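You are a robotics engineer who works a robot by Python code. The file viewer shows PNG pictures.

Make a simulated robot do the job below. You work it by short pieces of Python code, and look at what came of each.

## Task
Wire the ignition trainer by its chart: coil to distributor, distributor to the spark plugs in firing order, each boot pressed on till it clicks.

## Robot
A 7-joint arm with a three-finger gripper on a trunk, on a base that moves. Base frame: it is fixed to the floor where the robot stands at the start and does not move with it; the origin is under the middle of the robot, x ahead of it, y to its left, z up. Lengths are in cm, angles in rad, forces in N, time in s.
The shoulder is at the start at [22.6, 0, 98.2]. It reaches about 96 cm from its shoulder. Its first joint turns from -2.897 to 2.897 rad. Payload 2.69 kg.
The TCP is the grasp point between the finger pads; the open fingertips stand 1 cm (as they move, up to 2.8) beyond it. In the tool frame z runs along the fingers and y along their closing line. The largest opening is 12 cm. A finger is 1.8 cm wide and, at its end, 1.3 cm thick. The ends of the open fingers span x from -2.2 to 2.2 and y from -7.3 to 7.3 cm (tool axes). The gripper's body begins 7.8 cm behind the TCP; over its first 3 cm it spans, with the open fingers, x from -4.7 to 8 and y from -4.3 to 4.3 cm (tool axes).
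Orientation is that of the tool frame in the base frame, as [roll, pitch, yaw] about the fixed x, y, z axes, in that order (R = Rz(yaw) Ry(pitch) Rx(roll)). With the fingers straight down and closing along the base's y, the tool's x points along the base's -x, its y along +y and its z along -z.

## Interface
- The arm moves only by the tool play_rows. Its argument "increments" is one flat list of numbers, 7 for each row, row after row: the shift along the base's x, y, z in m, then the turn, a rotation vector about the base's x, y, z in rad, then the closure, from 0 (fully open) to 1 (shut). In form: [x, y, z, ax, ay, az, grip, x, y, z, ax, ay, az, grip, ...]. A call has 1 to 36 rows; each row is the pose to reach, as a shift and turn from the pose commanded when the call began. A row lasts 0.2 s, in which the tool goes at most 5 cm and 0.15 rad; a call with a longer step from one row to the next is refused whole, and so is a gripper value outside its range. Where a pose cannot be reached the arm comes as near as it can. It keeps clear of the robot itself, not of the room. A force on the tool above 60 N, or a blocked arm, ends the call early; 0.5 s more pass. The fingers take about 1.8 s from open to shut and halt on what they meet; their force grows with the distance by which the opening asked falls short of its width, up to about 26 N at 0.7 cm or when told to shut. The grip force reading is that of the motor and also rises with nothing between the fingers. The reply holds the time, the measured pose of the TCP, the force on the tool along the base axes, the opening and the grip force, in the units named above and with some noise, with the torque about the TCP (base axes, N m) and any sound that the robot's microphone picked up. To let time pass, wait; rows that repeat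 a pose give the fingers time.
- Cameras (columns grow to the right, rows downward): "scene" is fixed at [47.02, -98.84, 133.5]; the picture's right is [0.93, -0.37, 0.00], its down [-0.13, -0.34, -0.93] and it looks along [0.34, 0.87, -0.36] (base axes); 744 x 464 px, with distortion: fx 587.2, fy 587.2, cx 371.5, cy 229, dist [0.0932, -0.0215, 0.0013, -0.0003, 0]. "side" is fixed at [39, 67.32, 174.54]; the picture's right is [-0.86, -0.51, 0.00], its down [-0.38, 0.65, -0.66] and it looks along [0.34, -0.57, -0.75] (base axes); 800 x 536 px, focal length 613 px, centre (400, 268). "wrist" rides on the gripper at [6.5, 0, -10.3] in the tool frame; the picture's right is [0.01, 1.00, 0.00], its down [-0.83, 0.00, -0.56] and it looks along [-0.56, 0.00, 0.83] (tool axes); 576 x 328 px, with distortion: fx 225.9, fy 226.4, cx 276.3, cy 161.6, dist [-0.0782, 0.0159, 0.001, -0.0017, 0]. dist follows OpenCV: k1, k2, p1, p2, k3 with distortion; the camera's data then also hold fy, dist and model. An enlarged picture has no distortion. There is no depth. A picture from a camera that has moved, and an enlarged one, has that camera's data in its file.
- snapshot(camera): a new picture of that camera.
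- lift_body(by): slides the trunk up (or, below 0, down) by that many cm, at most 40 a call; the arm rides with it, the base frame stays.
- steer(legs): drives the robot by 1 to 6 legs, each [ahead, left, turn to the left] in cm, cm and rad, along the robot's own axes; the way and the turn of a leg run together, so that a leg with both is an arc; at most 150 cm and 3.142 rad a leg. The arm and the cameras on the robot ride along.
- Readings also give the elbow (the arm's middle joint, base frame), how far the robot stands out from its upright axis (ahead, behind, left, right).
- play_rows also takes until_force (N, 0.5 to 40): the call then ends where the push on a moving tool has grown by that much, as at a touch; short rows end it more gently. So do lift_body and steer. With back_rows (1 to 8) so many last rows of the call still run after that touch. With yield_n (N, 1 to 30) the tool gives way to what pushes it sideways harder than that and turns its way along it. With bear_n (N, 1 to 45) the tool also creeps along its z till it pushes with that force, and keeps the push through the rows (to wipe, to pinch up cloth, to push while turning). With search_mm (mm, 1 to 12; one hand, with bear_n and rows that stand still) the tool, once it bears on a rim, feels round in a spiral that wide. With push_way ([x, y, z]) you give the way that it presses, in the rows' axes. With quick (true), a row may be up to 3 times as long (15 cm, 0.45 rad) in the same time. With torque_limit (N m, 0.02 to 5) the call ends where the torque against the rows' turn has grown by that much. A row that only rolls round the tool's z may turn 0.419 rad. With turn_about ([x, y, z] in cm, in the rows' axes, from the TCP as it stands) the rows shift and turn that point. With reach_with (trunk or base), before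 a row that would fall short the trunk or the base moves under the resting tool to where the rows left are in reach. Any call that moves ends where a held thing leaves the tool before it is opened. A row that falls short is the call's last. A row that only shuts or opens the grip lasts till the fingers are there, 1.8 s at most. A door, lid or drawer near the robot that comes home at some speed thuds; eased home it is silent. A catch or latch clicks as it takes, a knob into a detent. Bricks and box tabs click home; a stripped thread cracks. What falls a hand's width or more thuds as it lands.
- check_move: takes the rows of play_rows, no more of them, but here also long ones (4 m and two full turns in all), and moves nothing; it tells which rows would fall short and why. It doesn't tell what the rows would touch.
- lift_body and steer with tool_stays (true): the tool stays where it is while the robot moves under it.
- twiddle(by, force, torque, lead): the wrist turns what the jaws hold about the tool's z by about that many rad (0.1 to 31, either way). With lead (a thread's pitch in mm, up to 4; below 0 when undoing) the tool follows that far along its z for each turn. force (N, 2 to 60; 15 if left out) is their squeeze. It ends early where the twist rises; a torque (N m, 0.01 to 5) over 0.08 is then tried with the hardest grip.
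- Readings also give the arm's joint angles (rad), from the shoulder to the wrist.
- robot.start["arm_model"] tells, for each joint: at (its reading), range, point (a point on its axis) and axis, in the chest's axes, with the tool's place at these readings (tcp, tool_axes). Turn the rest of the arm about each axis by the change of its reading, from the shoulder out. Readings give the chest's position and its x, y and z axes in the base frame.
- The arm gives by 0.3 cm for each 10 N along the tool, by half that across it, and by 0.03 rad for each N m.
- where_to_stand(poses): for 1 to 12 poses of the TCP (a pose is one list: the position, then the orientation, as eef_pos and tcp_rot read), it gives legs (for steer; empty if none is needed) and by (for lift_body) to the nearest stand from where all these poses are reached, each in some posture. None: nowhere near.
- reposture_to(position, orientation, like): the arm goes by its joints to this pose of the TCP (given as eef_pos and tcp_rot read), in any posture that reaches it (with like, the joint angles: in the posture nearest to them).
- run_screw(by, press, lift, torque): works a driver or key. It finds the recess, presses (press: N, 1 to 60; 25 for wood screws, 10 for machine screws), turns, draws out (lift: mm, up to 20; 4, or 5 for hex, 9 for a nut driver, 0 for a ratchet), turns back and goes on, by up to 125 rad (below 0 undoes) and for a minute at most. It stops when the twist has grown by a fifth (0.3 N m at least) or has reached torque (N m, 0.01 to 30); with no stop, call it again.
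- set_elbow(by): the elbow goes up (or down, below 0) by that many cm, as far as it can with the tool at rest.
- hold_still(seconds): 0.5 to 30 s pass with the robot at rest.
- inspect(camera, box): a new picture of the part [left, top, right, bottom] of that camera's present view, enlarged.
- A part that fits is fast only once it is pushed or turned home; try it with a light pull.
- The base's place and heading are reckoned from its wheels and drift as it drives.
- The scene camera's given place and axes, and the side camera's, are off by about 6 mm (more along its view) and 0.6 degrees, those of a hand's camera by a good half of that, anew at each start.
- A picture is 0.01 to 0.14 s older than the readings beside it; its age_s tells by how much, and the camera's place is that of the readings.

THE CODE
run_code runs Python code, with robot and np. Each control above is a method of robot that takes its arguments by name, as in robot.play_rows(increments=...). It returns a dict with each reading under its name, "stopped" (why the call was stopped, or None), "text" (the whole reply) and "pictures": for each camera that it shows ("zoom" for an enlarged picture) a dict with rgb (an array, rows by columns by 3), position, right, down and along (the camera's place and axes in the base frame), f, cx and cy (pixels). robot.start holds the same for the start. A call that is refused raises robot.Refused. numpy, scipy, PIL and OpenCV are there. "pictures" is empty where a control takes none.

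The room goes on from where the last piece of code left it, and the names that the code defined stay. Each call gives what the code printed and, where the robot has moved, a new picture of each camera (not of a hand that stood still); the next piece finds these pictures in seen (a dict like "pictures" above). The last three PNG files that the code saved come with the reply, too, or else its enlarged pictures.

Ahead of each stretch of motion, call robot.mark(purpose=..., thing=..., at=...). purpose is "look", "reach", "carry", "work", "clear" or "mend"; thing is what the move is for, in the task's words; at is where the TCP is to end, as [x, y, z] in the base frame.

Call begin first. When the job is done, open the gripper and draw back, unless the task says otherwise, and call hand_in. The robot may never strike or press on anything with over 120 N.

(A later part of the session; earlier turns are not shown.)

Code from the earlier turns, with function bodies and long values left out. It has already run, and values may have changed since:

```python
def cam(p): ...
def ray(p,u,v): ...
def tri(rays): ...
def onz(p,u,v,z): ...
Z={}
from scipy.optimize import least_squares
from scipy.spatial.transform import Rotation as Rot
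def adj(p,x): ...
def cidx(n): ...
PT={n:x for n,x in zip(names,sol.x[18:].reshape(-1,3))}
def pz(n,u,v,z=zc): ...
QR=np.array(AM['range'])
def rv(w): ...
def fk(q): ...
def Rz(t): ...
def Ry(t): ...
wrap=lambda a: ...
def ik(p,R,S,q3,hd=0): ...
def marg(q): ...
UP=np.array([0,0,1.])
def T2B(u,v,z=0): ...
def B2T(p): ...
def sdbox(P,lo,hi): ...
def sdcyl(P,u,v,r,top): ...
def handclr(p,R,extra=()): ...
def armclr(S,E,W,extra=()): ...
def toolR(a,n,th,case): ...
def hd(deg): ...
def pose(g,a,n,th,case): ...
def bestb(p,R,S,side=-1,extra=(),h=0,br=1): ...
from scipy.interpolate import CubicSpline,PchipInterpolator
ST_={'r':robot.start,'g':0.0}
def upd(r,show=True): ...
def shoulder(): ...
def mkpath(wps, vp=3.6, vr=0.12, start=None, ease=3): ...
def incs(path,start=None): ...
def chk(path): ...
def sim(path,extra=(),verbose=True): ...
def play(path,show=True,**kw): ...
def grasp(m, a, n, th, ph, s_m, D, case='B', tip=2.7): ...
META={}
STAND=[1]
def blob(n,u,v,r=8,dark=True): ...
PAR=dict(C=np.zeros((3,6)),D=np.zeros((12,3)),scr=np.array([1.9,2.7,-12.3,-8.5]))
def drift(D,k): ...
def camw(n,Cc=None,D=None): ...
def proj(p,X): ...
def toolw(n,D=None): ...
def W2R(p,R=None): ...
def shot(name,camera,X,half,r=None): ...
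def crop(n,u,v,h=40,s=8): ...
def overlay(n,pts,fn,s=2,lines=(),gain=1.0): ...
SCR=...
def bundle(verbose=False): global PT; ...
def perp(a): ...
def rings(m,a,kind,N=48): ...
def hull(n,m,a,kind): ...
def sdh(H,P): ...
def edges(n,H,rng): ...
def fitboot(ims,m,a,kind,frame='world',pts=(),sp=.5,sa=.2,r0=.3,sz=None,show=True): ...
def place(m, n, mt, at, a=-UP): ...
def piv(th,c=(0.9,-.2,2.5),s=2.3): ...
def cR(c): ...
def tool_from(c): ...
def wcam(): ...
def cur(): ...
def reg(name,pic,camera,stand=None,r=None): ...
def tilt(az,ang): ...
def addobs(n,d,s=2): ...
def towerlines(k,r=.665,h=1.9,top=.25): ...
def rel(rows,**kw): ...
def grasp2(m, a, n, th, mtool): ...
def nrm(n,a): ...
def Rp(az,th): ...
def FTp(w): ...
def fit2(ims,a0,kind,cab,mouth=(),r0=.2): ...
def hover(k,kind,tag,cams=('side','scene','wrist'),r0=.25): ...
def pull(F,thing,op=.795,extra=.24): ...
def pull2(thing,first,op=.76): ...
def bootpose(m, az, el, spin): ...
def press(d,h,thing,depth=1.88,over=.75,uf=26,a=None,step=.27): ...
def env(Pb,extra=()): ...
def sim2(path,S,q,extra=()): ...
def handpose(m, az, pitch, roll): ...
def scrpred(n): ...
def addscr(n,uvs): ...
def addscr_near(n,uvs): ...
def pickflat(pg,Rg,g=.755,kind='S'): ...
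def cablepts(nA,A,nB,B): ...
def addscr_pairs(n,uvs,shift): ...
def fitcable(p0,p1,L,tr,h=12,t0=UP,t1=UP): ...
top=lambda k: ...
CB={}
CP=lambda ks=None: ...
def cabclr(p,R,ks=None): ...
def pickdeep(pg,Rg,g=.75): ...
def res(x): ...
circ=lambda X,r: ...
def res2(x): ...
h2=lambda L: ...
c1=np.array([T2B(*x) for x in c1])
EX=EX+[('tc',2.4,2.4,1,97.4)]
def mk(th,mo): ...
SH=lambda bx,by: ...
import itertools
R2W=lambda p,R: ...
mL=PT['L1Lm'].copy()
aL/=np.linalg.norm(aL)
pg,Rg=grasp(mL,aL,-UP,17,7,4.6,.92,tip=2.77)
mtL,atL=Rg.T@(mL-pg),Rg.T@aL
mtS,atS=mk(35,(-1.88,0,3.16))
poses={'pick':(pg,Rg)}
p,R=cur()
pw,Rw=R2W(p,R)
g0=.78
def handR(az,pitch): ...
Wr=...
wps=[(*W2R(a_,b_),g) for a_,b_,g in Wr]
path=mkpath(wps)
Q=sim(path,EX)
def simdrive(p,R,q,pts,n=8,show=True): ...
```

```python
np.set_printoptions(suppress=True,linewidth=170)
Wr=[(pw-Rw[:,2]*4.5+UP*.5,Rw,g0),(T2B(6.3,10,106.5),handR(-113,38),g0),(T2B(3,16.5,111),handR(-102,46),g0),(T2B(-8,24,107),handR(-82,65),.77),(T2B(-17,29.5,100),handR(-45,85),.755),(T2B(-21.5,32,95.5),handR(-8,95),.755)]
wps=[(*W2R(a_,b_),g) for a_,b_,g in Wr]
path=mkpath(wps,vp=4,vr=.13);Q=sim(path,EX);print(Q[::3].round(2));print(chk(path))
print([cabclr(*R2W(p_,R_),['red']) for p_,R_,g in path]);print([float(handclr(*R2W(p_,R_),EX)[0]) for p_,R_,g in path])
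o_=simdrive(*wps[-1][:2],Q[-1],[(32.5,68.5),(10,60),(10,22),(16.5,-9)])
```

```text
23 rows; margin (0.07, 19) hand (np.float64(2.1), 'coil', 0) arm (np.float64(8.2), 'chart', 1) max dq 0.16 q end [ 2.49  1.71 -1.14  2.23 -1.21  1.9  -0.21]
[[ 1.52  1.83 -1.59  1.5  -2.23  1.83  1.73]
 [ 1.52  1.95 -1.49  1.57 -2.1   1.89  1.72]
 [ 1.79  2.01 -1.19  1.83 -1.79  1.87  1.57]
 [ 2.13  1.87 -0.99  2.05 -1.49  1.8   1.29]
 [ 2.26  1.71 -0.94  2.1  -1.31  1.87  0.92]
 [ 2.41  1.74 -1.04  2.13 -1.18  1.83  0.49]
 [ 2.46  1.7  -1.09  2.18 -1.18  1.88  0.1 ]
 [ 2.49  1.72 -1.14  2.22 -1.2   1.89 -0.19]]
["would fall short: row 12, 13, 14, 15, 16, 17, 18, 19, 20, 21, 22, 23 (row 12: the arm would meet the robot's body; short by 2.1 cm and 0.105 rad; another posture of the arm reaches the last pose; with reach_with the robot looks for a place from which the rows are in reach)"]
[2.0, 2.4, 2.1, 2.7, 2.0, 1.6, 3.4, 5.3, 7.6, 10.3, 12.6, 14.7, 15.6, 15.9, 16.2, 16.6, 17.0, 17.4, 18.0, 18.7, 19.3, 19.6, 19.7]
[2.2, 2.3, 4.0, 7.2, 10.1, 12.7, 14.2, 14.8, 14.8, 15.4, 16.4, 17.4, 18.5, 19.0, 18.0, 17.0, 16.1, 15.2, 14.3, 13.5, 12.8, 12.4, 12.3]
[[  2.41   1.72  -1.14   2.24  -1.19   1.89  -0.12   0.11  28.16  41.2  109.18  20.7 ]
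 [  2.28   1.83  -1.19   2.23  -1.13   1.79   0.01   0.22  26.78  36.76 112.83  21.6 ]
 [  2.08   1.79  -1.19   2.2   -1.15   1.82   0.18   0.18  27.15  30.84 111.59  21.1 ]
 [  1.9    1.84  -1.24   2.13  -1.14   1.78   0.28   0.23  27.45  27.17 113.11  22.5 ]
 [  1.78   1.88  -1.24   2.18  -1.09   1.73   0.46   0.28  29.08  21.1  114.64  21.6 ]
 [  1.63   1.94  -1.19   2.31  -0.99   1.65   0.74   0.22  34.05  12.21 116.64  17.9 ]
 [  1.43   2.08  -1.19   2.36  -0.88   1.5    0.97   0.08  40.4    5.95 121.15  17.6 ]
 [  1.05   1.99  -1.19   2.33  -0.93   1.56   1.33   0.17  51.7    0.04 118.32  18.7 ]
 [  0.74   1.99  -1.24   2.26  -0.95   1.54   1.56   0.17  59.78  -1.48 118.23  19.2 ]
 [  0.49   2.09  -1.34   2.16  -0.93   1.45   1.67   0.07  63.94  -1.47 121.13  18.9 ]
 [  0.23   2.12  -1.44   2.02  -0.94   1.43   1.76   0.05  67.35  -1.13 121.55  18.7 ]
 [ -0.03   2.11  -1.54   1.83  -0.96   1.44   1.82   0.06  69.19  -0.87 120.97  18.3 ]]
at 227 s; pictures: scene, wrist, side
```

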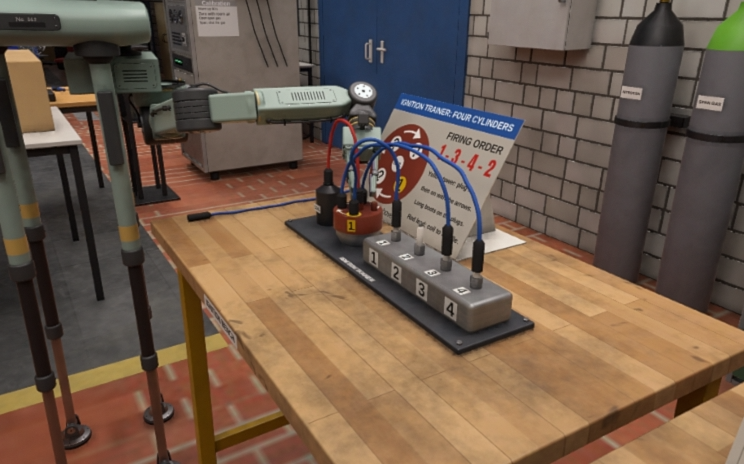

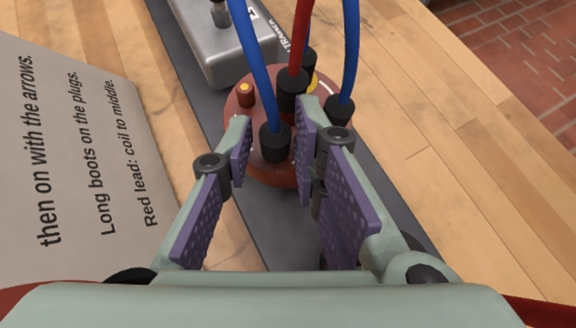

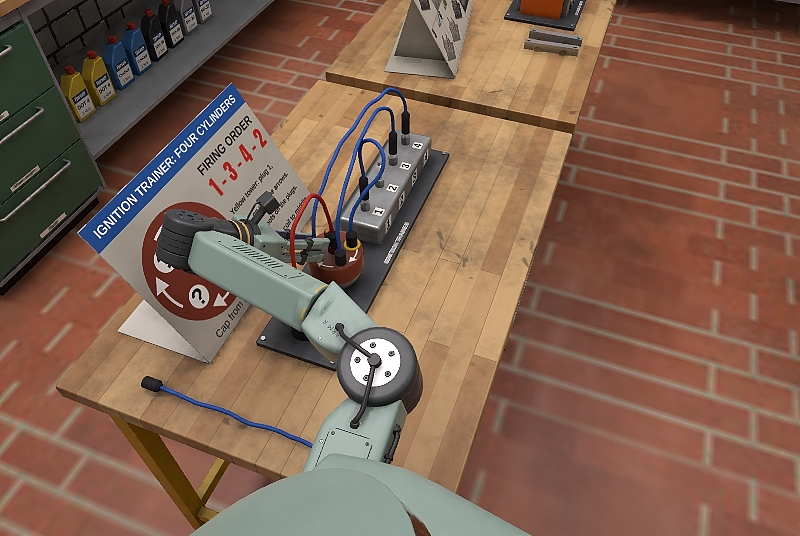

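```python
hov=T2B(-21.5,32,96.5);leg1=np.array([-22.5,-5.5,0])
Wr=[(pw-Rw[:,2]*4.5+UP*.5,Rw,g0),(T2B(6.2,10,106.5),handR(-113,39),g0),(T2B(4.5,17.5,108.5),handR(-100,50),g0),(T2B(2,26,104),handR(-65,72),.77),(hov-leg1,handR(-12,92),.755)]
wps=[(*W2R(a_,b_),g) for a_,b_,g in Wr]
path=mkpath(wps,vp=4,vr=.13);Q=sim(path,EX);print(Q[::3].round(2));print(chk(path))
print([cabclr(*R2W(p_,R_),['red']) for p_,R_,g in path]);print([(float(handclr(*R2W(p_,R_),EX)[0]),handclr(*R2W(p_,R_),EX)[1]) for p_,R_,g in path])
o_=simdrive(wps[-1][0]+leg1,wps[-1][1],Q[-1],[(10,63),(10,22),(16.5,-9)])
```

```text
21 rows; margin (0.1, 2) hand (np.float64(2.2), 'coil', 0) arm (np.float64(8.1), 'chart', 1) max dq 0.12 q end [ 1.82  1.74 -1.19  2.03 -1.23  1.86  0.34]
[[ 1.52  1.83 -1.59  1.5  -2.23  1.83  1.73]
 [ 1.53  1.96 -1.49  1.57 -2.07  1.88  1.72]
 [ 1.74  1.94 -1.19  1.83 -1.78  1.88  1.56]
 [ 1.87  1.88 -1.09  1.93 -1.53  1.79  1.31]
 [ 1.92  1.83 -1.09  1.98 -1.36  1.75  0.99]
 [ 1.87  1.74 -1.09  2.01 -1.3   1.84  0.7 ]
 [ 1.85  1.78 -1.19  2.03 -1.22  1.82  0.4 ]]
['every row is in reach']
[2.0, 2.4, 2.1, 2.7, 1.9, 2.2, 3.6, 4.8, 6.0, 7.1, 8.3, 9.4, 10.7, 11.9, 12.7, 13.4, 14.1, 14.8, 15.5, 15.8, 16.0]
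[(2.2, 'coil'), (2.3, 'coil'), (4.1, 'coil'), (7.5, 'coil'), (9.8, 'coil'), (11.7, 'coil'), (12.8, 'coil'), (13.3, 'coil'), (13.2, 'coil'), (12.9, 'coil'), (12.6, 'coil'), (12.4, 'coil'), (12.5, 'coil'), (12.6, 'coil'), (12.8, 'coil'), (13.1, 'coil'), (13.6, 'coil'), (14.0, 'coil'), (13.4, 'chart'), (13.0, 'chart'), (12.8, 'chart')]
[[  1.81   1.81  -1.19   2.14  -1.14   1.78   0.47   0.23  27.65  23.16 112.33  22.5 ]
 [  1.69   1.89  -1.14   2.3   -1.02   1.68   0.76   0.27  32.07  13.45 115.11  18.4 ]
 [  1.52   2.1   -1.14   2.37  -0.88   1.48   0.98   0.06  37.6    7.01 121.95  17.4 ]
 [  1.09   2.01  -1.14   2.35  -0.93   1.55   1.39   0.15  50.29  -0.11 119.05  18.7 ]
 [  0.74   1.99  -1.19   2.27  -0.98   1.57   1.66   0.18  59.6   -1.72 118.22  19.2 ]
 [  0.5    2.09  -1.29   2.18  -0.96   1.48   1.78   0.08  63.93  -1.68 121.02  18.9 ]
 [  0.23   2.1   -1.39   2.03  -0.98   1.47   1.88   0.06  67.5   -1.22 121.29  18.7 ]
 [ -0.03   2.09  -1.49   1.84  -1.01   1.49   1.93   0.07  69.36  -0.85 120.68  18.2 ]]
at 227 s; pictures: scene, wrist, side
```

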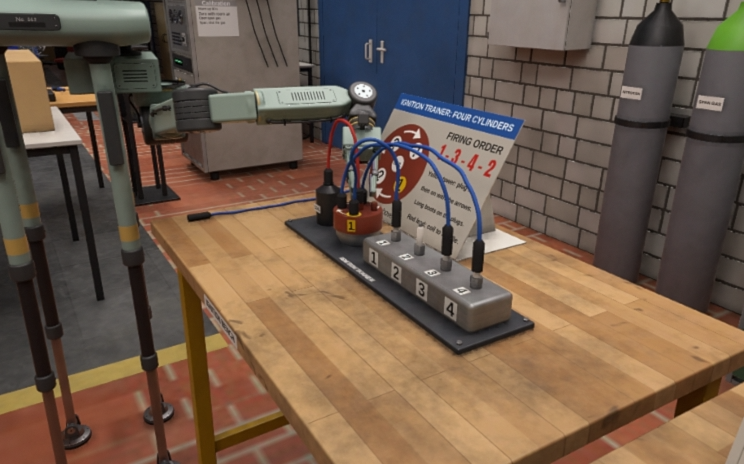

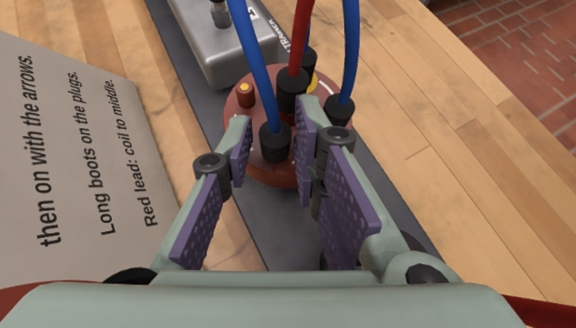

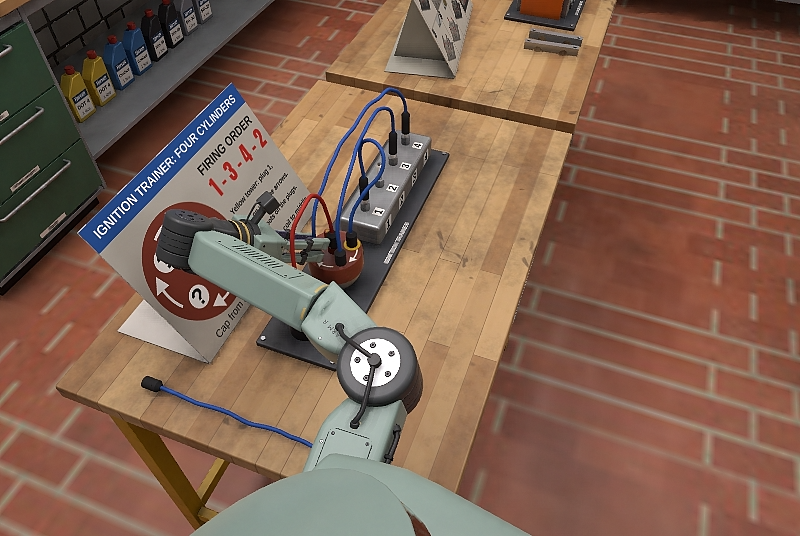

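```python
robot.mark(purpose='clear',thing='short boot of the plug 4 lead',at=[float(x) for x in wps[-1][0]])
r=play(path)
```

```text
{'clock': 231.3, 'stopped': None, 'eef_pos': [82.53, 39.79, 96.62], 'tcp_rot': [-3.14, 0.03, -0.05], 'ft_force': [-0.4, 0.3, -0.9], 'moment': [-0.02, 0.02, -0.01], 'width': 2.95, 'finger_force': 0.1, 'joint angles': [1.866, 1.845, -1.251, 2.035, -1.169, 1.751, 0.295], 'elbow': [48.24, 34.29, 113.34]}
  >> ["joints allow a turn about the tool's z of: [0.524, -3.316]"]
at 231 s; pictures: scene, wrist, side
```

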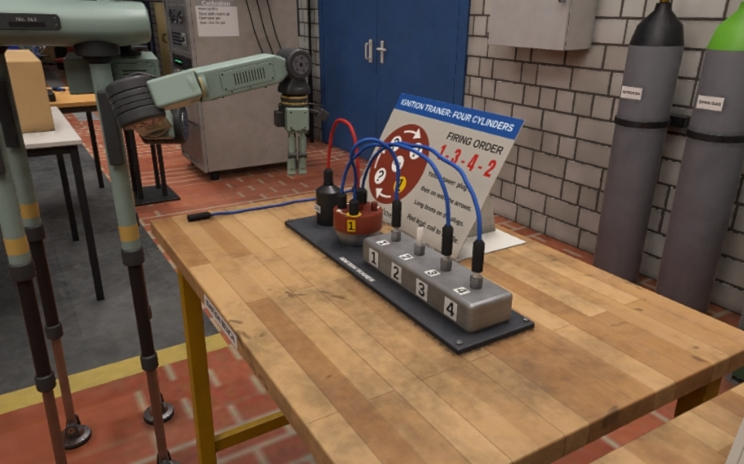

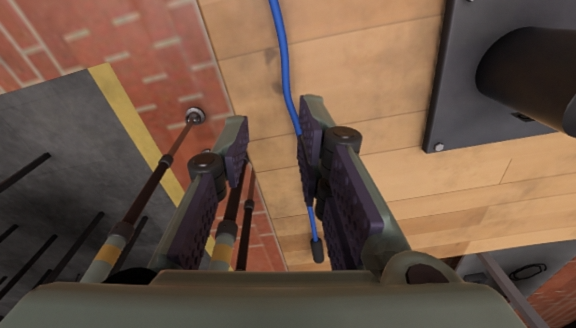

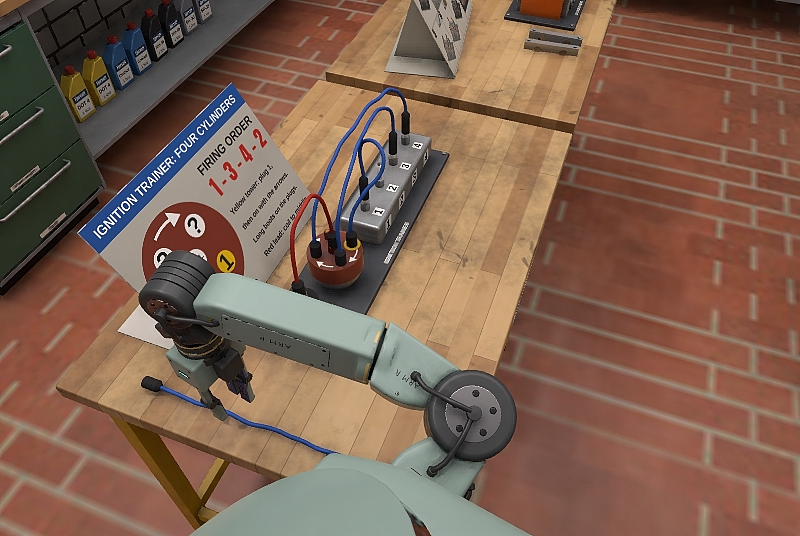

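```python
p,R=cur()
robot.mark(purpose='reach',thing='long boot of the plug 2 lead',at=[float(x) for x in W2R(pg)])
r=upd(robot.steer(legs=[[-22.5,-5.5,0]]));print(r['robot x, y, heading'])
if not r['stopped']:
    bx,by,hh=r['robot x, y, heading']
    r=upd(robot.steer(legs=[[0,22-by,0],[16.5-bx,-31,0]],tool_stays=True));print(r['robot x, y, heading'])
STAND[0]=6;PAR['D'][6]=PAR['D'][5]
```

```text
{'clock': 233.3, 'stopped': None, 'eef_pos': [60.59, 34.32, 96.53], 'tcp_rot': [-3.141, 0.03, -0.05], 'ft_force': [0.2, -0.5, 0.6], 'moment': [-0.04, 0.0, 0.01], 'width': 2.95, 'finger_force': 0.1, 'joint angles': [1.866, 1.845, -1.251, 2.035, -1.169, 1.751, 0.295], 'elbow': [26.42, 28.86, 113.43]}
[10.22, 62.47, -0.003]
{'clock': 236.8, 'stopped': None, 'eef_pos': [60.47, 34.53, 96.46], 'tcp_rot': [-3.14, 0.031, -0.049], 'ft_force': [-0.8, 0.0, 0.1], 'moment': [0.02, -0.04, 0.01], 'width': 2.95, 'finger_force': 0.0, 'joint angles': [1.735, 1.943, -1.164, 2.29, -1.009, 1.632, 0.695], 'elbow': [30.6, 15.26, 116.63]}
  >> ['cut short: leg 1']
[10.57, 48.32, -0.001]
at 237 s; pictures: scene, wrist, side
```

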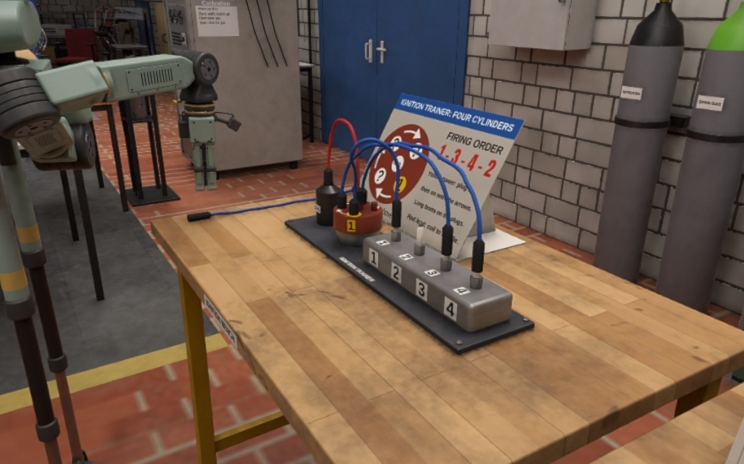

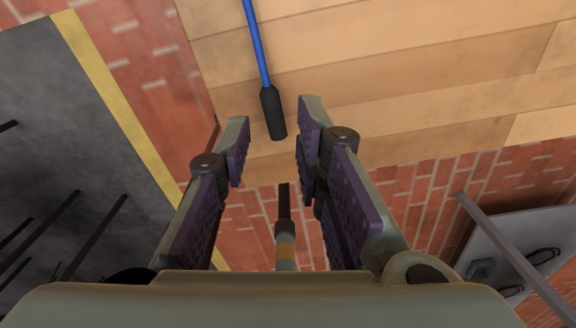

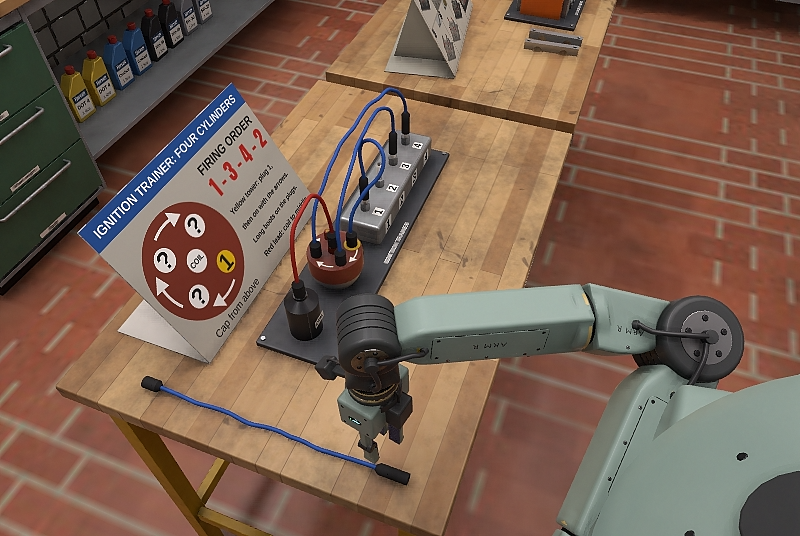

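```python
print(r['text'])
for dx in(0,3,6):
    rows=[]
    for k in range(1,13):rows+=[min(dx,dx*k/2)/100,k*.04,0,0,0,0,.755]
    print(dx,robot.check_move(increments=rows)['text'])
```

```text
clock: 236.8
eef_pos: [60.47, 34.53, 96.46]
tcp_rot: [-3.14, 0.031, -0.049]
ft_force: [-0.8, 0.0, 0.1]
moment: [0.02, -0.04, 0.01]
width: 2.95
finger_force: 0.0
joint angles: [1.735, 1.943, -1.164, 2.29, -1.009, 1.632, 0.695]
elbow: [30.6, 15.26, 116.63]
trunk travel left (down, up): [-60.2, 1.2]
robot x, y, heading: [10.57, 48.32, -0.001]
stands out: [59.3, 30.6, 30.6, 40.9]
chest position: [22.77, 48.52, 102.45]
chest axes: [[1.0, -0.0015, 0.0], [0.0015, 1.0, -0.0003], [0.0, 0.0003, 1.0]]
cut short: leg 1
0 every row is in reach
3 every row is in reach
6 every row is in reach
at 237 s; pictures: scene, wrist, side
```

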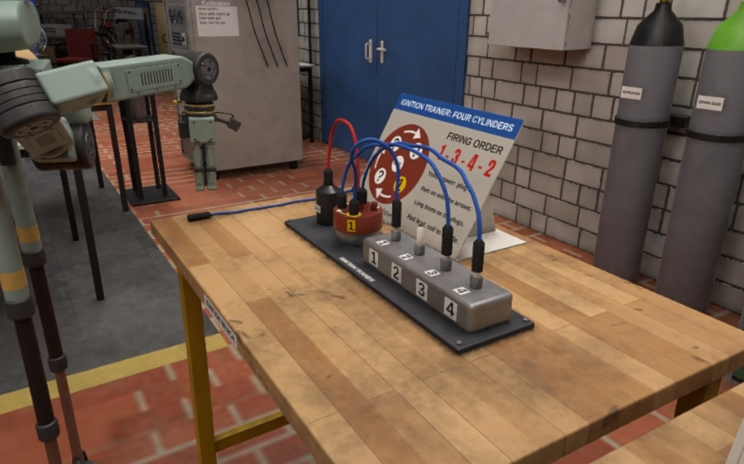

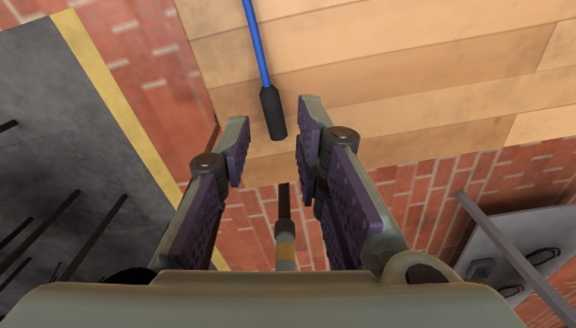

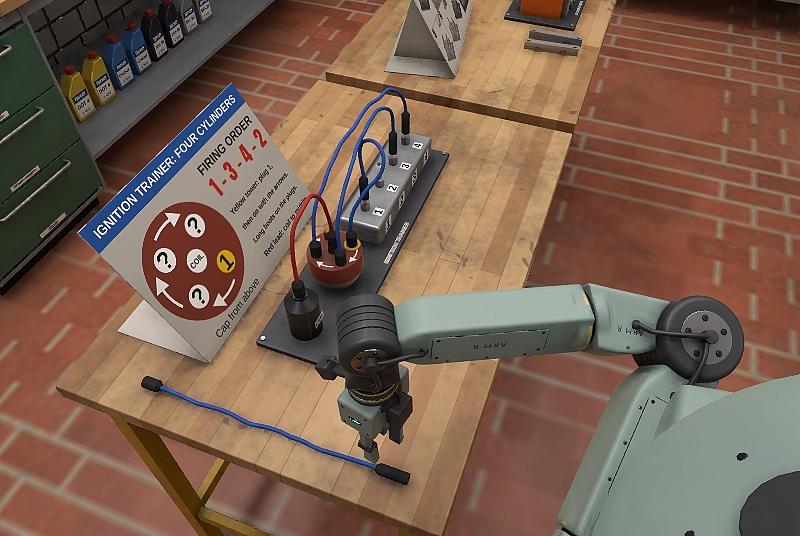

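```python
reg('wrist_51',robot.snapshot(camera='wrist')['pictures']['wrist'],'wrist')
c=camw('wrist_51');print(proj(c,PT['L1Lc']),proj(c,PT['L1Lm']), pz('wrist_51',267,87,86.9)-PT['L1Lc'])
ppre,Rpre=W2R(pg-Rg[:,2]*6,Rg)
path=mkpath([(ppre,Rpre,.755)]);Q=sim(path,EX)
o_=simdrive(ppre,Rpre,Q[-1],[(10.57,48.3),(10,22),(16.5,-9)])
```

```text
[270.99722571  87.93080433] [283.24264564 137.5603384 ] [ 0.08117307  0.34220408 -0.0606037 ]
6 rows; margin (0.15, 4) hand (np.float64(11.2), 'table', 5) arm (np.float64(18.8), 'table', 0) max dq 0.09 q end [ 1.48  1.99 -1.31  2.22 -1.01  1.82  0.64]
[[  1.42   2.05  -1.31   2.26  -0.94   1.75   0.72   0.11  41.3   14.05 119.87  17.4 ]
 [  1.23   2.06  -1.31   2.27  -0.88   1.72   0.91   0.1   46.65   9.7  120.24  17.1 ]
 [  1.01   2.01  -1.31   2.24  -0.86   1.73   1.13   0.15  53.08   6.15 118.53  17.9 ]
 [  0.77   1.92  -1.31   2.17  -0.88   1.77   1.33   0.24  59.33   4.24 115.72  18.4 ]
 [  0.54   1.95  -1.36   2.08  -0.87   1.72   1.45   0.22  63.8    3.57 116.29  18.1 ]
 [  0.3    1.95  -1.41   1.97  -0.87   1.69   1.56   0.22  68.01   3.47 116.17  17.4 ]
 [  0.06   1.93  -1.46   1.81  -0.89   1.69   1.64   0.23  70.56   3.68 115.45  15.5 ]
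 [ -0.17   1.91  -1.51   1.6   -0.93   1.72   1.67   0.26  71.28   3.82 114.5   14.3 ]]
at 237 s; pictures: none, as the robot has not moved
```

```python
PAR['D'][6]=PAR['D'][5]+np.array([-.08,-.34,0])
ppre,Rpre=W2R(pg-Rg[:,2]*6,Rg)
robot.mark(purpose='reach',thing='long boot of the plug 2 lead',at=[float(x) for x in W2R(pg)])
r=play(mkpath([(ppre,Rpre,.755)],ease=2))
bx,by,hh=r['robot x, y, heading']
r=upd(robot.steer(legs=[[-1,22-by,0],[17.5-bx,-31,0]],tool_stays=True));print(r['robot x, y, heading'])
STAND[0]=7;PAR['D'][7]=PAR['D'][6]
```

```text
{'clock': 238.2, 'stopped': None, 'eef_pos': [60.52, 36.0, 95.2], 'tcp_rot': [3.014, 0.297, 0.129], 'ft_force': [0.5, 0.3, 0.7], 'moment': [-0.06, 0.03, 0.02], 'width': 2.95, 'finger_force': 0.1, 'joint angles': [1.461, 1.963, -1.299, 2.22, -1.016, 1.848, 0.665], 'elbow': [39.74, 16.26, 117.29]}
  >> ["joints allow a turn about the tool's z of: [0.0, -3.665]"]
{'clock': 250.5, 'stopped': None, 'eef_pos': [60.92, 36.1, 94.98], 'tcp_rot': [3.014, 0.295, 0.118], 'ft_force': [0.0, 0.2, -0.9], 'moment': [-0.01, 0.01, -0.01], 'width': 2.95, 'finger_force': 0.0, 'joint angles': [-0.3, 2.079, -1.752, 1.459, -0.752, 1.606, 1.524], 'elbow': [67.62, 3.83, 119.54]}
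[15.56, -8.35, -0.008]
at 251 s; pictures: scene, wrist, side
```

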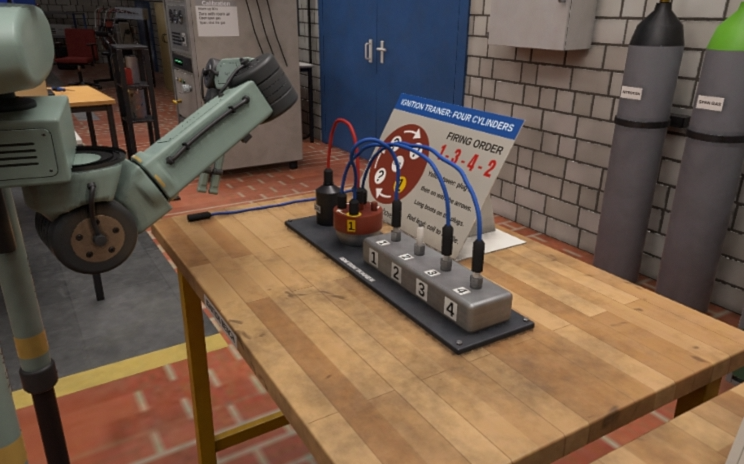

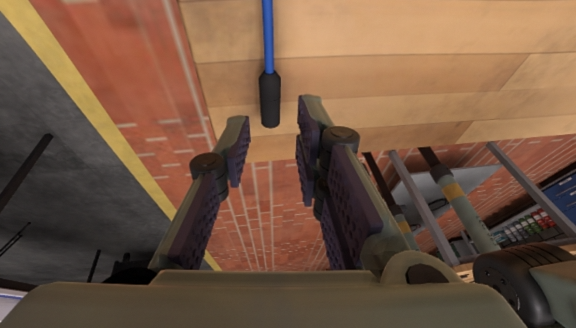

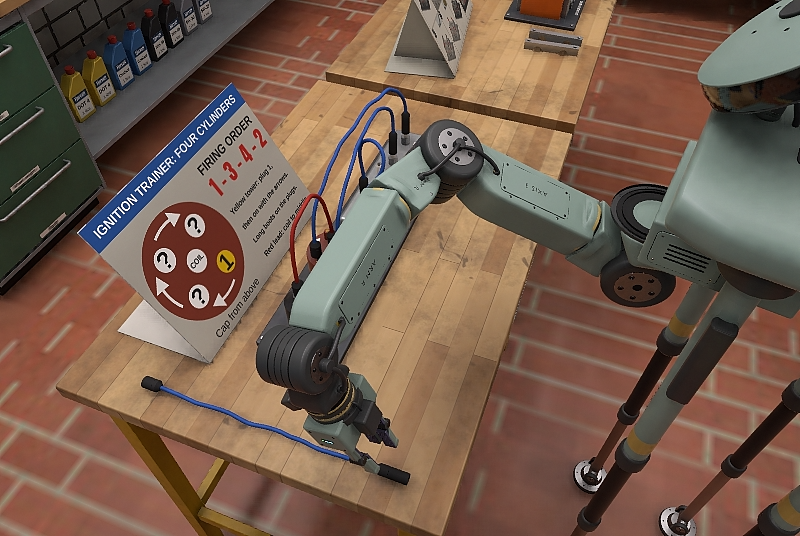

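```python
p,R=cur();pw,Rw=R2W(p,R)
shot('wrist_52','wrist',mL-aL*3,70);shot('side_52','side',pw-Rw[:,2]*2,80);shot('scene_52','scene',pw,62)
L=rings(mL,aL,'L')
overlay('wrist_52',[PT['L1Lc'],PT['L1Lm']],'a.png',lines=L,gain=1.3)
overlay('side_52',[x for s,x in scrpred('side_52')],'b.png',lines=L,gain=1.2)
overlay('scene_52',[x for s,x in scrpred('scene_52')],'c.png',lines=L,gain=1.2)
```

```text
at 251 s; pictures: a.png, b.png, c.png
```

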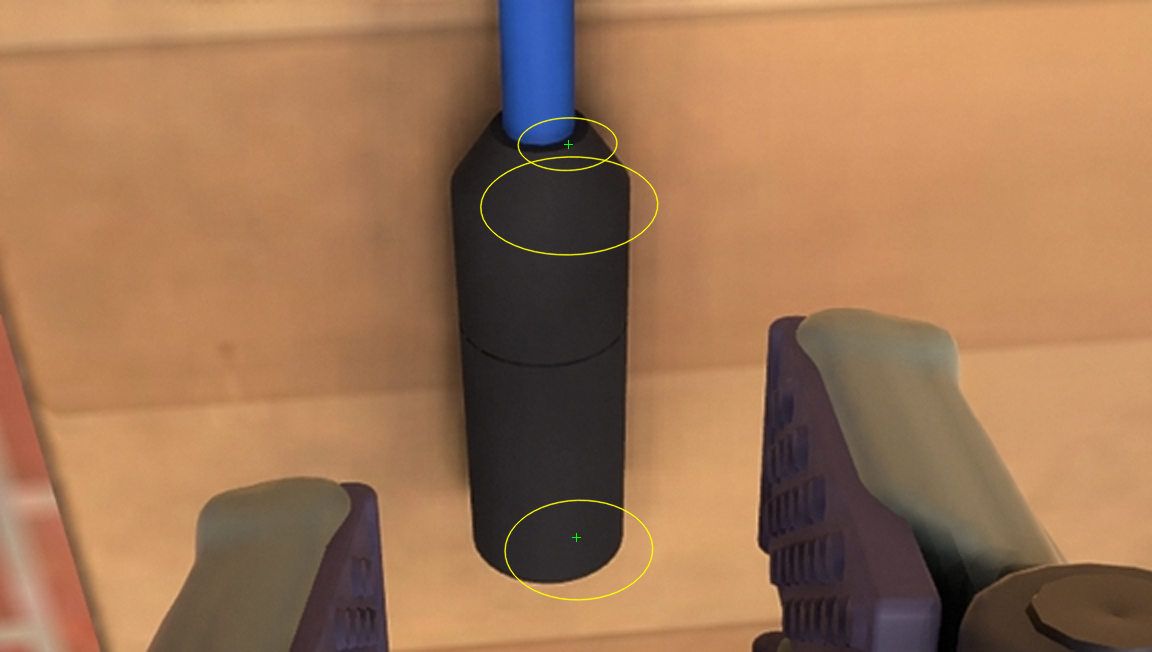

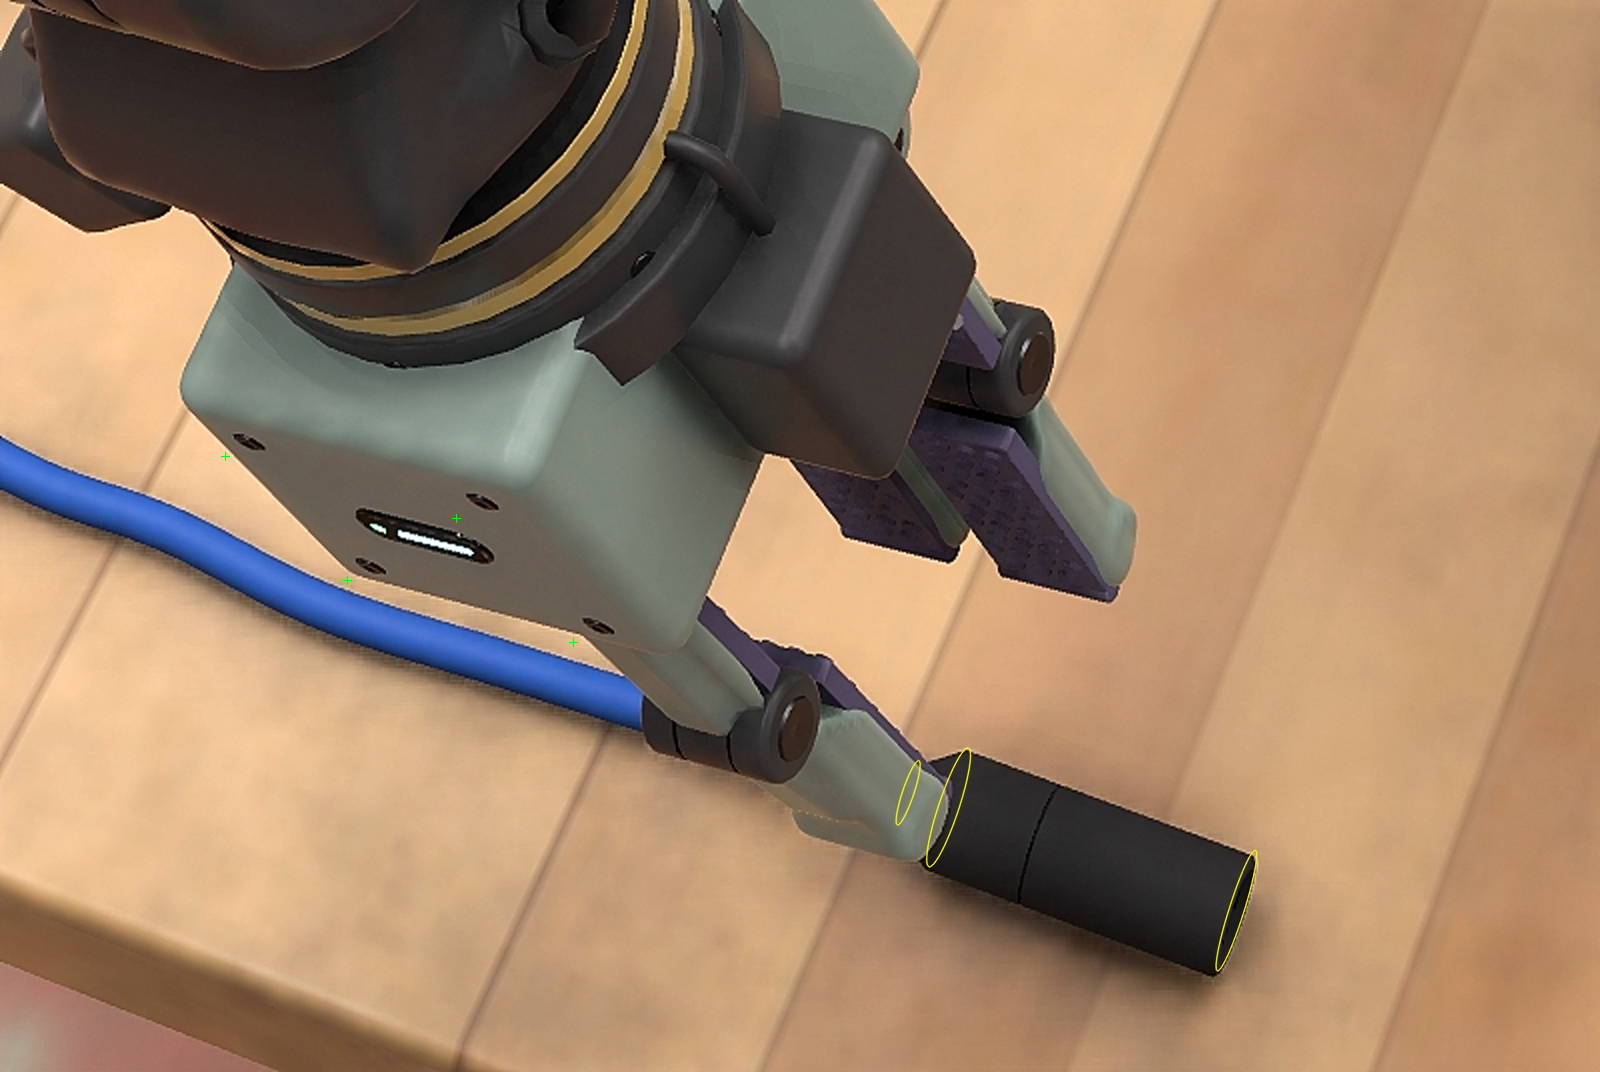

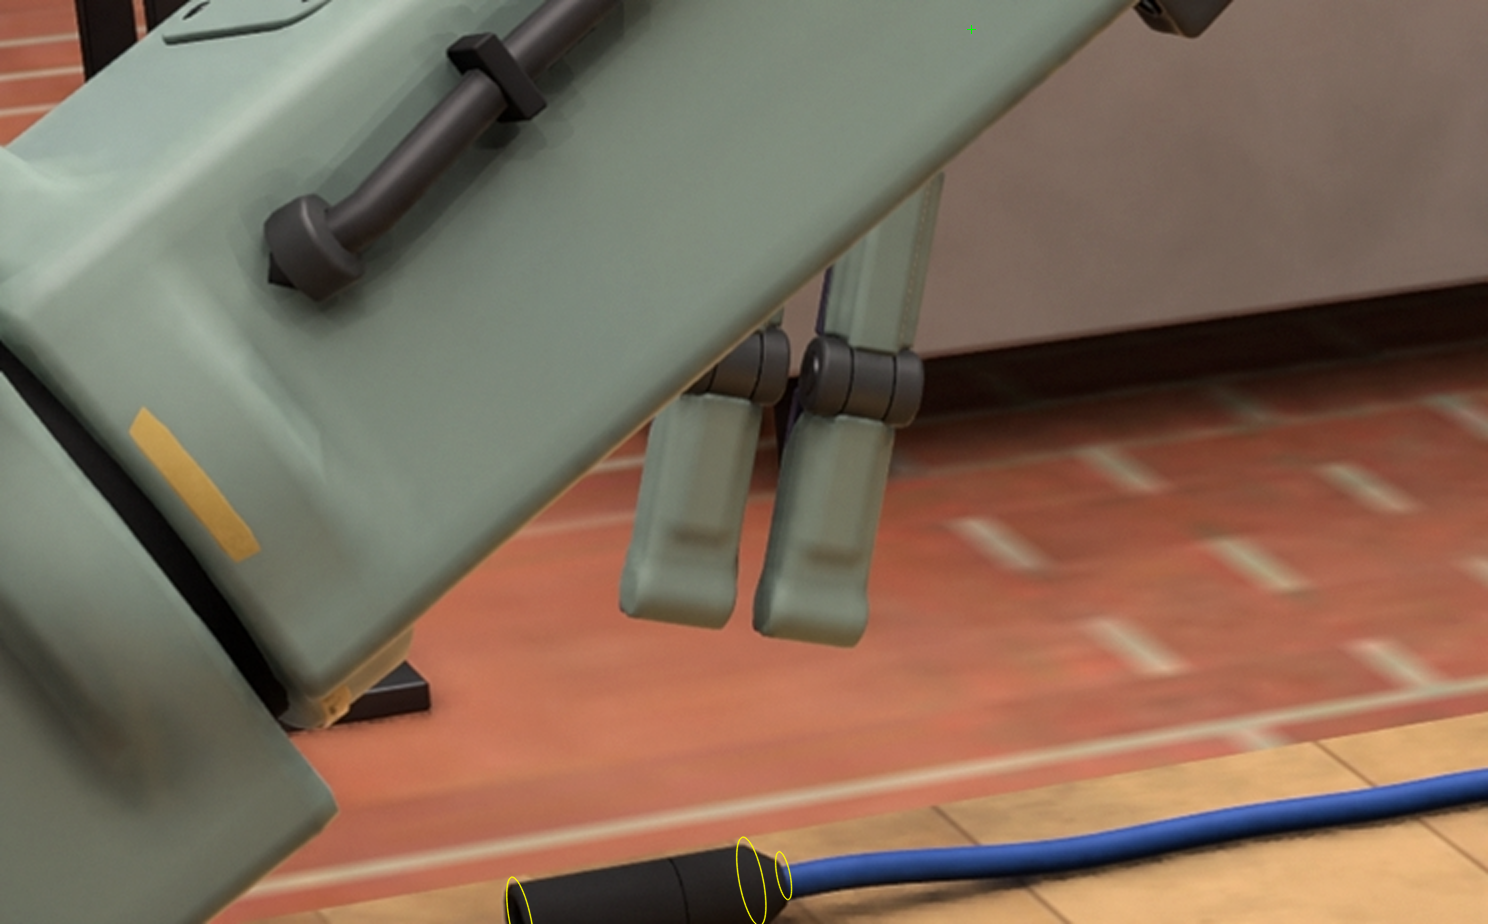

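```python
addscr_pairs('side_52',h2([(248,441),(482,501),(370,566),(598,626)]),(12,-8))
WOB=[]  # (image, world point, uv)
c=camw('wrist_52')
for s_,sh in((0,(-31,-18)),(4.5,(-29,-24))):
    X=mL-aL*s_;WOB.append(('wrist_52',X,proj(c,X)+np.array(sh)/2))
def caldrift(k,yaw0,sy=.005,show=True):
    D=PAR['D'].copy();sc=PAR['scr']
    def res(x):
        D[k]=x;r=[]
        for n,X,uv in WOB:
            if META[n]['stand']==k:
                c=camw(n,D=D);r+=list((proj(c,X)-uv)*np.linalg.norm(X-c['position'])/Z[n]['f']/.06)
        for n,(a,sy_,b),u,v in SCR:
            if META[n]['stand']==k:
                pw,Rw=toolw(n,D);X=pw+Rw@np.array([a*sc[0],sy_*sc[1],sc[2+b]]);c=camw(n)
                r+=list((proj(c,X)-np.array([u,v]))*np.linalg.norm(X-c['position'])/Z[n]['f']/.12)
        return np.array(r+[(x[2]-yaw0)/sy])
    o=least_squares(res,PAR['D'][k].copy());PAR['D'][k]=o.x;print(o.x,o.fun.round(1))
caldrift(7,.006)
pgR,RgR=W2R(pg,Rg);print(pgR)
mt,at=mtL,atL
def show(path,ks=('red','1','3','4')):
    print([cabclr(*R2W(p_,R_),list(ks)) for p_,R_,g in path]);print([(float(handclr(*R2W(p_,R_),EX)[0]),handclr(*R2W(p_,R_),EX)[1][:2]) for p_,R_,g in path])
Wc=[(T2B(-25.5,32,92),0,5,-7),(T2B(-25,28,100),22,28,-25),(T2B(-24,14,105),62,52,-50),(T2B(-21,-5,105),92,64,-68),(T2B(-14,-22,102.5),115,74,-88),(T2B(-5.5,-24.3,100),130,86,-100),(PT['P2']+UP*.8,135,90,-105)]
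wps=[(*bootpose(*w),1) for w in Wc]
path=mkpath(wps,start=(pgR,RgR));q=bestb(pgR,RgR,shoulder()[0],-1,EX)[1];Q=sim2(path,shoulder()[0],q,EX);print(Q[::3].round(2));show(path)
```

```text
[0.8040711  1.05724406 0.00595554] [ 1.   0.8 -0.4  0.5  0.7 -0.   0.5  0.1  0.6 -0.1  0.5  0.1 -0. ]
[59.13073186 35.4505307  89.25450004]
31 rows; margin (-0.69, 15) hand (np.float64(3.6), 'b3', 30) arm (np.float64(-5.2), 'table', 20) max dq 0.25 q end [ 0.84  0.67 -0.3   2.18 -1.86  1.6  -0.25]
[[-0.27  1.75 -1.5   1.58 -1.09  1.72  1.73]
 [-0.3   1.93 -1.45  1.56 -1.08  1.83  1.76]
 [-0.38  2.11 -1.5   1.61 -1.14  1.96  1.67]
 [-0.32  2.24 -1.45  1.83 -1.26  2.    1.6 ]
 [-0.06  2.17 -1.1   2.27 -1.44  2.13  1.61]
 [-0.13  1.61 -0.65  2.68 -1.67  2.7   1.44]
 [ 0.44  1.4  -0.2   2.85 -1.58  2.32  0.89]
 [ 0.82  0.92 -0.    2.78 -1.6   2.02  0.18]
 [ 0.93  0.67 -0.05  2.53 -1.67  1.84 -0.23]
 [ 0.88  0.66 -0.2   2.23 -1.77  1.69 -0.3 ]
 [ 0.84  0.67 -0.3   2.18 -1.86  1.6  -0.25]]
[21.1, 21.0, 21.2, 22.7, 24.4, 25.6, 25.3, 24.9, 24.5, 23.8, 23.1, 22.5, 22.0, 21.8, 21.6, 20.5, 18.1, 16.1, 14.2, 12.7, 11.8, 11.8, 12.4, 13.3, 12.6, 9.5, 6.3, 3.3, 2.9, 2.4, 2.0]
[(6.1, 'ta'), (7.9, 'ta'), (10.9, 'ta'), (14.0, 'ta'), (15.8, 'ta'), (17.0, 'ta'), (18.0, 'ta'), (18.7, 'ta'), (19.5, 'ta'), (20.4, 'ta'), (21.2, 'ta'), (21.9, 'ta'), (22.3, 'ta'), (22.3, 'ta'), (22.1, 'ta'), (22.0, 'ta'), (21.7, 'ta'), (21.3, 'ta'), (20.9, 'ta'), (20.5, 'ta'), (19.9, 'ta'), (19.3, 'ta'), (18.5, 'ta'), (17.8, 'ta'), (16.9, 'ta'), (14.2, 'b3'), (10.7, 'b3'), (7.2, 'b3'), (4.4, 'b3'), (3.1, 'b3'), (2.8, 'b3')]
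at 251 s; pictures: none, as the robot has not moved
```

```python
S_=shoulder()[0]
for m_,az in [((-25,24,97),35),((-24,14,98),65),((-22,2,98),88),((-19,-10,99),100),((-15,-19,100),115),((-9,-24,100),135),((-4,-23.5,99.5),145)]:
    print(m_,az)
    for el in(15,30,45,60,75):
        o_=[]
        for sp in(20,0,-20,-40,-60,-80,-100,-120):
            p_,R_=bootpose(T2B(*m_),az,el,sp);b=bestb(p_,R_,S_,-1,EX);o_.append('%5.2f'%b[0] if b is not None else '  -  ')
        print('   el',el,' '.join(o_))
```

```text
(-25, 24, 97) 35
   el 15  0.36  0.16  0.03   -     -     -     -     -  
   el 30  0.44  0.16  0.07   -     -     -     -     -  
   el 45  0.24  0.23   -     -     -     -     -     -  
   el 60  0.03  0.08   -     -     -     -     -     -  
   el 75   -     -     -     -     -     -     -     -  
(-24, 14, 98) 65
   el 15  0.31  0.12  0.09   -     -     -     -    0.13
   el 30  0.41  0.19  0.11   -     -     -     -     -  
   el 45  0.30  0.16  0.07   -     -     -     -     -  
   el 60  0.15   -     -     -     -     -     -     -  
   el 75  0.03   -     -     -     -     -     -     -  
(-22, 2, 98) 88
   el 15  0.17  0.21  0.08   -     -     -     -    0.03
   el 30  0.21  0.26  0.07   -     -     -     -    0.03
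   el 45  0.38  0.23  0.01   -     -     -     -    0.03
   el 60  0.40  0.18   -     -     -     -     -    0.00
   el 75  0.38  0.15   -     -     -     -     -     -  
(-19, -10, 99) 100
   el 15  0.05  0.11  0.03   -     -     -     -     -  
   el 30  0.15  0.22  0.17   -     -     -     -     -  
   el 45  0.20  0.41  0.22   -     -     -     -     -  
   el 60  0.27  0.40  0.27  0.03   -     -     -     -  
   el 75  0.28  0.50  0.32  0.08   -     -     -     -  
(-15, -19, 100) 115
   el 15   -    0.17  0.29  0.08   -     -     -     -  
   el 30  0.06  0.13  0.29  0.21   -     -     -     -  
   el 45  0.05  0.21  0.42  0.34  0.10   -     -     -  
   el 60  0.03  0.21  0.45  0.45  0.20   -     -     -  
   el 75   -    0.18  0.44  0.55  0.29  0.03   -     -  
(-9, -24, 100) 135
   el 15  0.02  0.18  0.40  0.42  0.29  0.18  0.11  0.02
   el 30   -    0.12  0.29  0.54  0.42  0.25  0.10  0.00
   el 45   -    0.09  0.25  0.46  0.56  0.34  0.13   -  
   el 60   -     -    0.18  0.40  0.65  0.43  0.18   -  
   el 75   -     -    0.07  0.37  0.61  0.53  0.25   -  
(-4, -23.5, 99.5) 145
   el 15  0.00  0.16  0.30  0.57  0.50  0.40  0.34 -0.06
   el 30   -    0.09  0.27  0.46  0.64  0.48  0.33  0.19
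   el 45   -    0.02  0.19  0.37  0.63  0.57  0.35  0.16
   el 60   -     -    0.07  0.32  0.55  0.67  0.40  0.15
   el 75   -     -     -    0.20  0.50  0.77  0.47  0.20
at 251 s; pictures: none, as the robot has not moved
```

```python
Wc=[(T2B(-26,31.8,91.5),0,6,8),(T2B(-26.5,25,98),18,30,38),(T2B(-25.5,15,102),47,44,35),(T2B(-23.5,4,102.5),78,54,20),(T2B(-20,-9,101),98,62,0),(T2B(-15,-19,100.3),118,70,-30),(T2B(-9,-24,100),138,75,-70),(T2B(-4,-23.5,99.5),146,81,-103),(PT['P2']+UP*.8,150,90,-118)]
pp,RR=bootpose(mL,0,0,7);print(Rot.from_matrix(RR@RgR.T).magnitude());pp,RR=bootpose(mL,0,0,-7);print(Rot.from_matrix(RR@RgR.T).magnitude())
wps=[(*bootpose(*w),1) for w in Wc]
path=mkpath(wps,start=(pgR,RgR));q=np.array(ST_['r']['joint angles']);Q=sim2([(pgR,RgR,1)]+path,shoulder()[0],q,EX);print(Q[::3].round(2));show(path)
print(robot.check_move(increments=incs([(pgR,RgR,1)]+path[:35]))['text'])
```

```text
0.24455505926562662
0.010132822442620077
38 rows; margin (0.08, 24) hand (np.float64(3.4), 'b3', 37) arm (np.float64(-0.9), 'table', 23) max dq 0.16 q end [ 1.23  0.84 -0.75  2.15 -1.66  1.3  -0.22]
[[-0.29  2.03 -1.8   1.58 -0.81  1.48  1.56]
 [-0.14  2.   -1.6   1.72 -0.92  1.42  1.63]
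 [ 0.11  1.93 -1.35  1.99 -1.11  1.27  1.62]
 [ 0.32  1.85 -1.2   2.18 -1.19  1.15  1.4 ]
 [ 0.46  1.7  -1.05  2.26 -1.14  1.2   1.01]
 [ 0.55  1.57 -0.9   2.23 -0.99  1.4   0.55]
 [ 0.63  1.4  -0.75  2.2  -0.91  1.66  0.14]
 [ 0.81  1.26 -0.65  2.15 -0.85  1.86 -0.26]
 [ 1.04  1.16 -0.65  2.04 -0.87  1.93 -0.61]
 [ 1.18  1.07 -0.65  1.86 -0.95  1.86 -0.88]
 [ 1.25  0.96 -0.65  1.88 -1.1   1.65 -0.87]
 [ 1.27  0.82 -0.65  2.07 -1.38  1.43 -0.61]
 [ 1.24  0.84 -0.75  2.15 -1.64  1.3  -0.25]]
[20.9, 20.5, 19.8, 19.0, 18.5, 18.1, 17.8, 17.5, 17.4, 17.3, 17.3, 17.3, 17.2, 16.6, 15.4, 14.3, 13.2, 12.3, 10.5, 9.4, 9.1, 9.0, 8.8, 9.4, 10.7, 11.3, 10.2, 9.1, 8.3, 7.0, 5.9, 5.1, 4.1, 3.4, 2.9, 2.1, 1.8]
[(6.0, 'ta'), (7.4, 'ta'), (9.0, 'ta'), (10.4, 'ta'), (11.4, 'ta'), (12.3, 'ta'), (13.0, 'ta'), (13.5, 'ta'), (14.0, 'ta'), (14.6, 'ta'), (15.4, 'ta'), (16.4, 'ta'), (17.6, 'ta'), (18.6, 'ta'), (19.2, 'co'), (19.2, 'co'), (18.7, 'tb'), (18.0, 'tb'), (17.7, 'tb'), (17.1, 't1'), (16.7, 't1'), (16.6, 'b1'), (15.5, 'b1'), (14.8, 'b1'), (14.3, 'b3'), (12.8, 'b3'), (11.2, 'b3'), (9.7, 'b3'), (8.8, 'b3'), (8.0, 'b3'), (7.5, 'b3'), (6.9, 'b3'), (6.1, 'b3'), (4.9, 'b3'), (3.6, 'b3'), (2.8, 'b3'), (2.6, 'b3')]
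every row is in reach
at 251 s; pictures: scene, wrist, side
```

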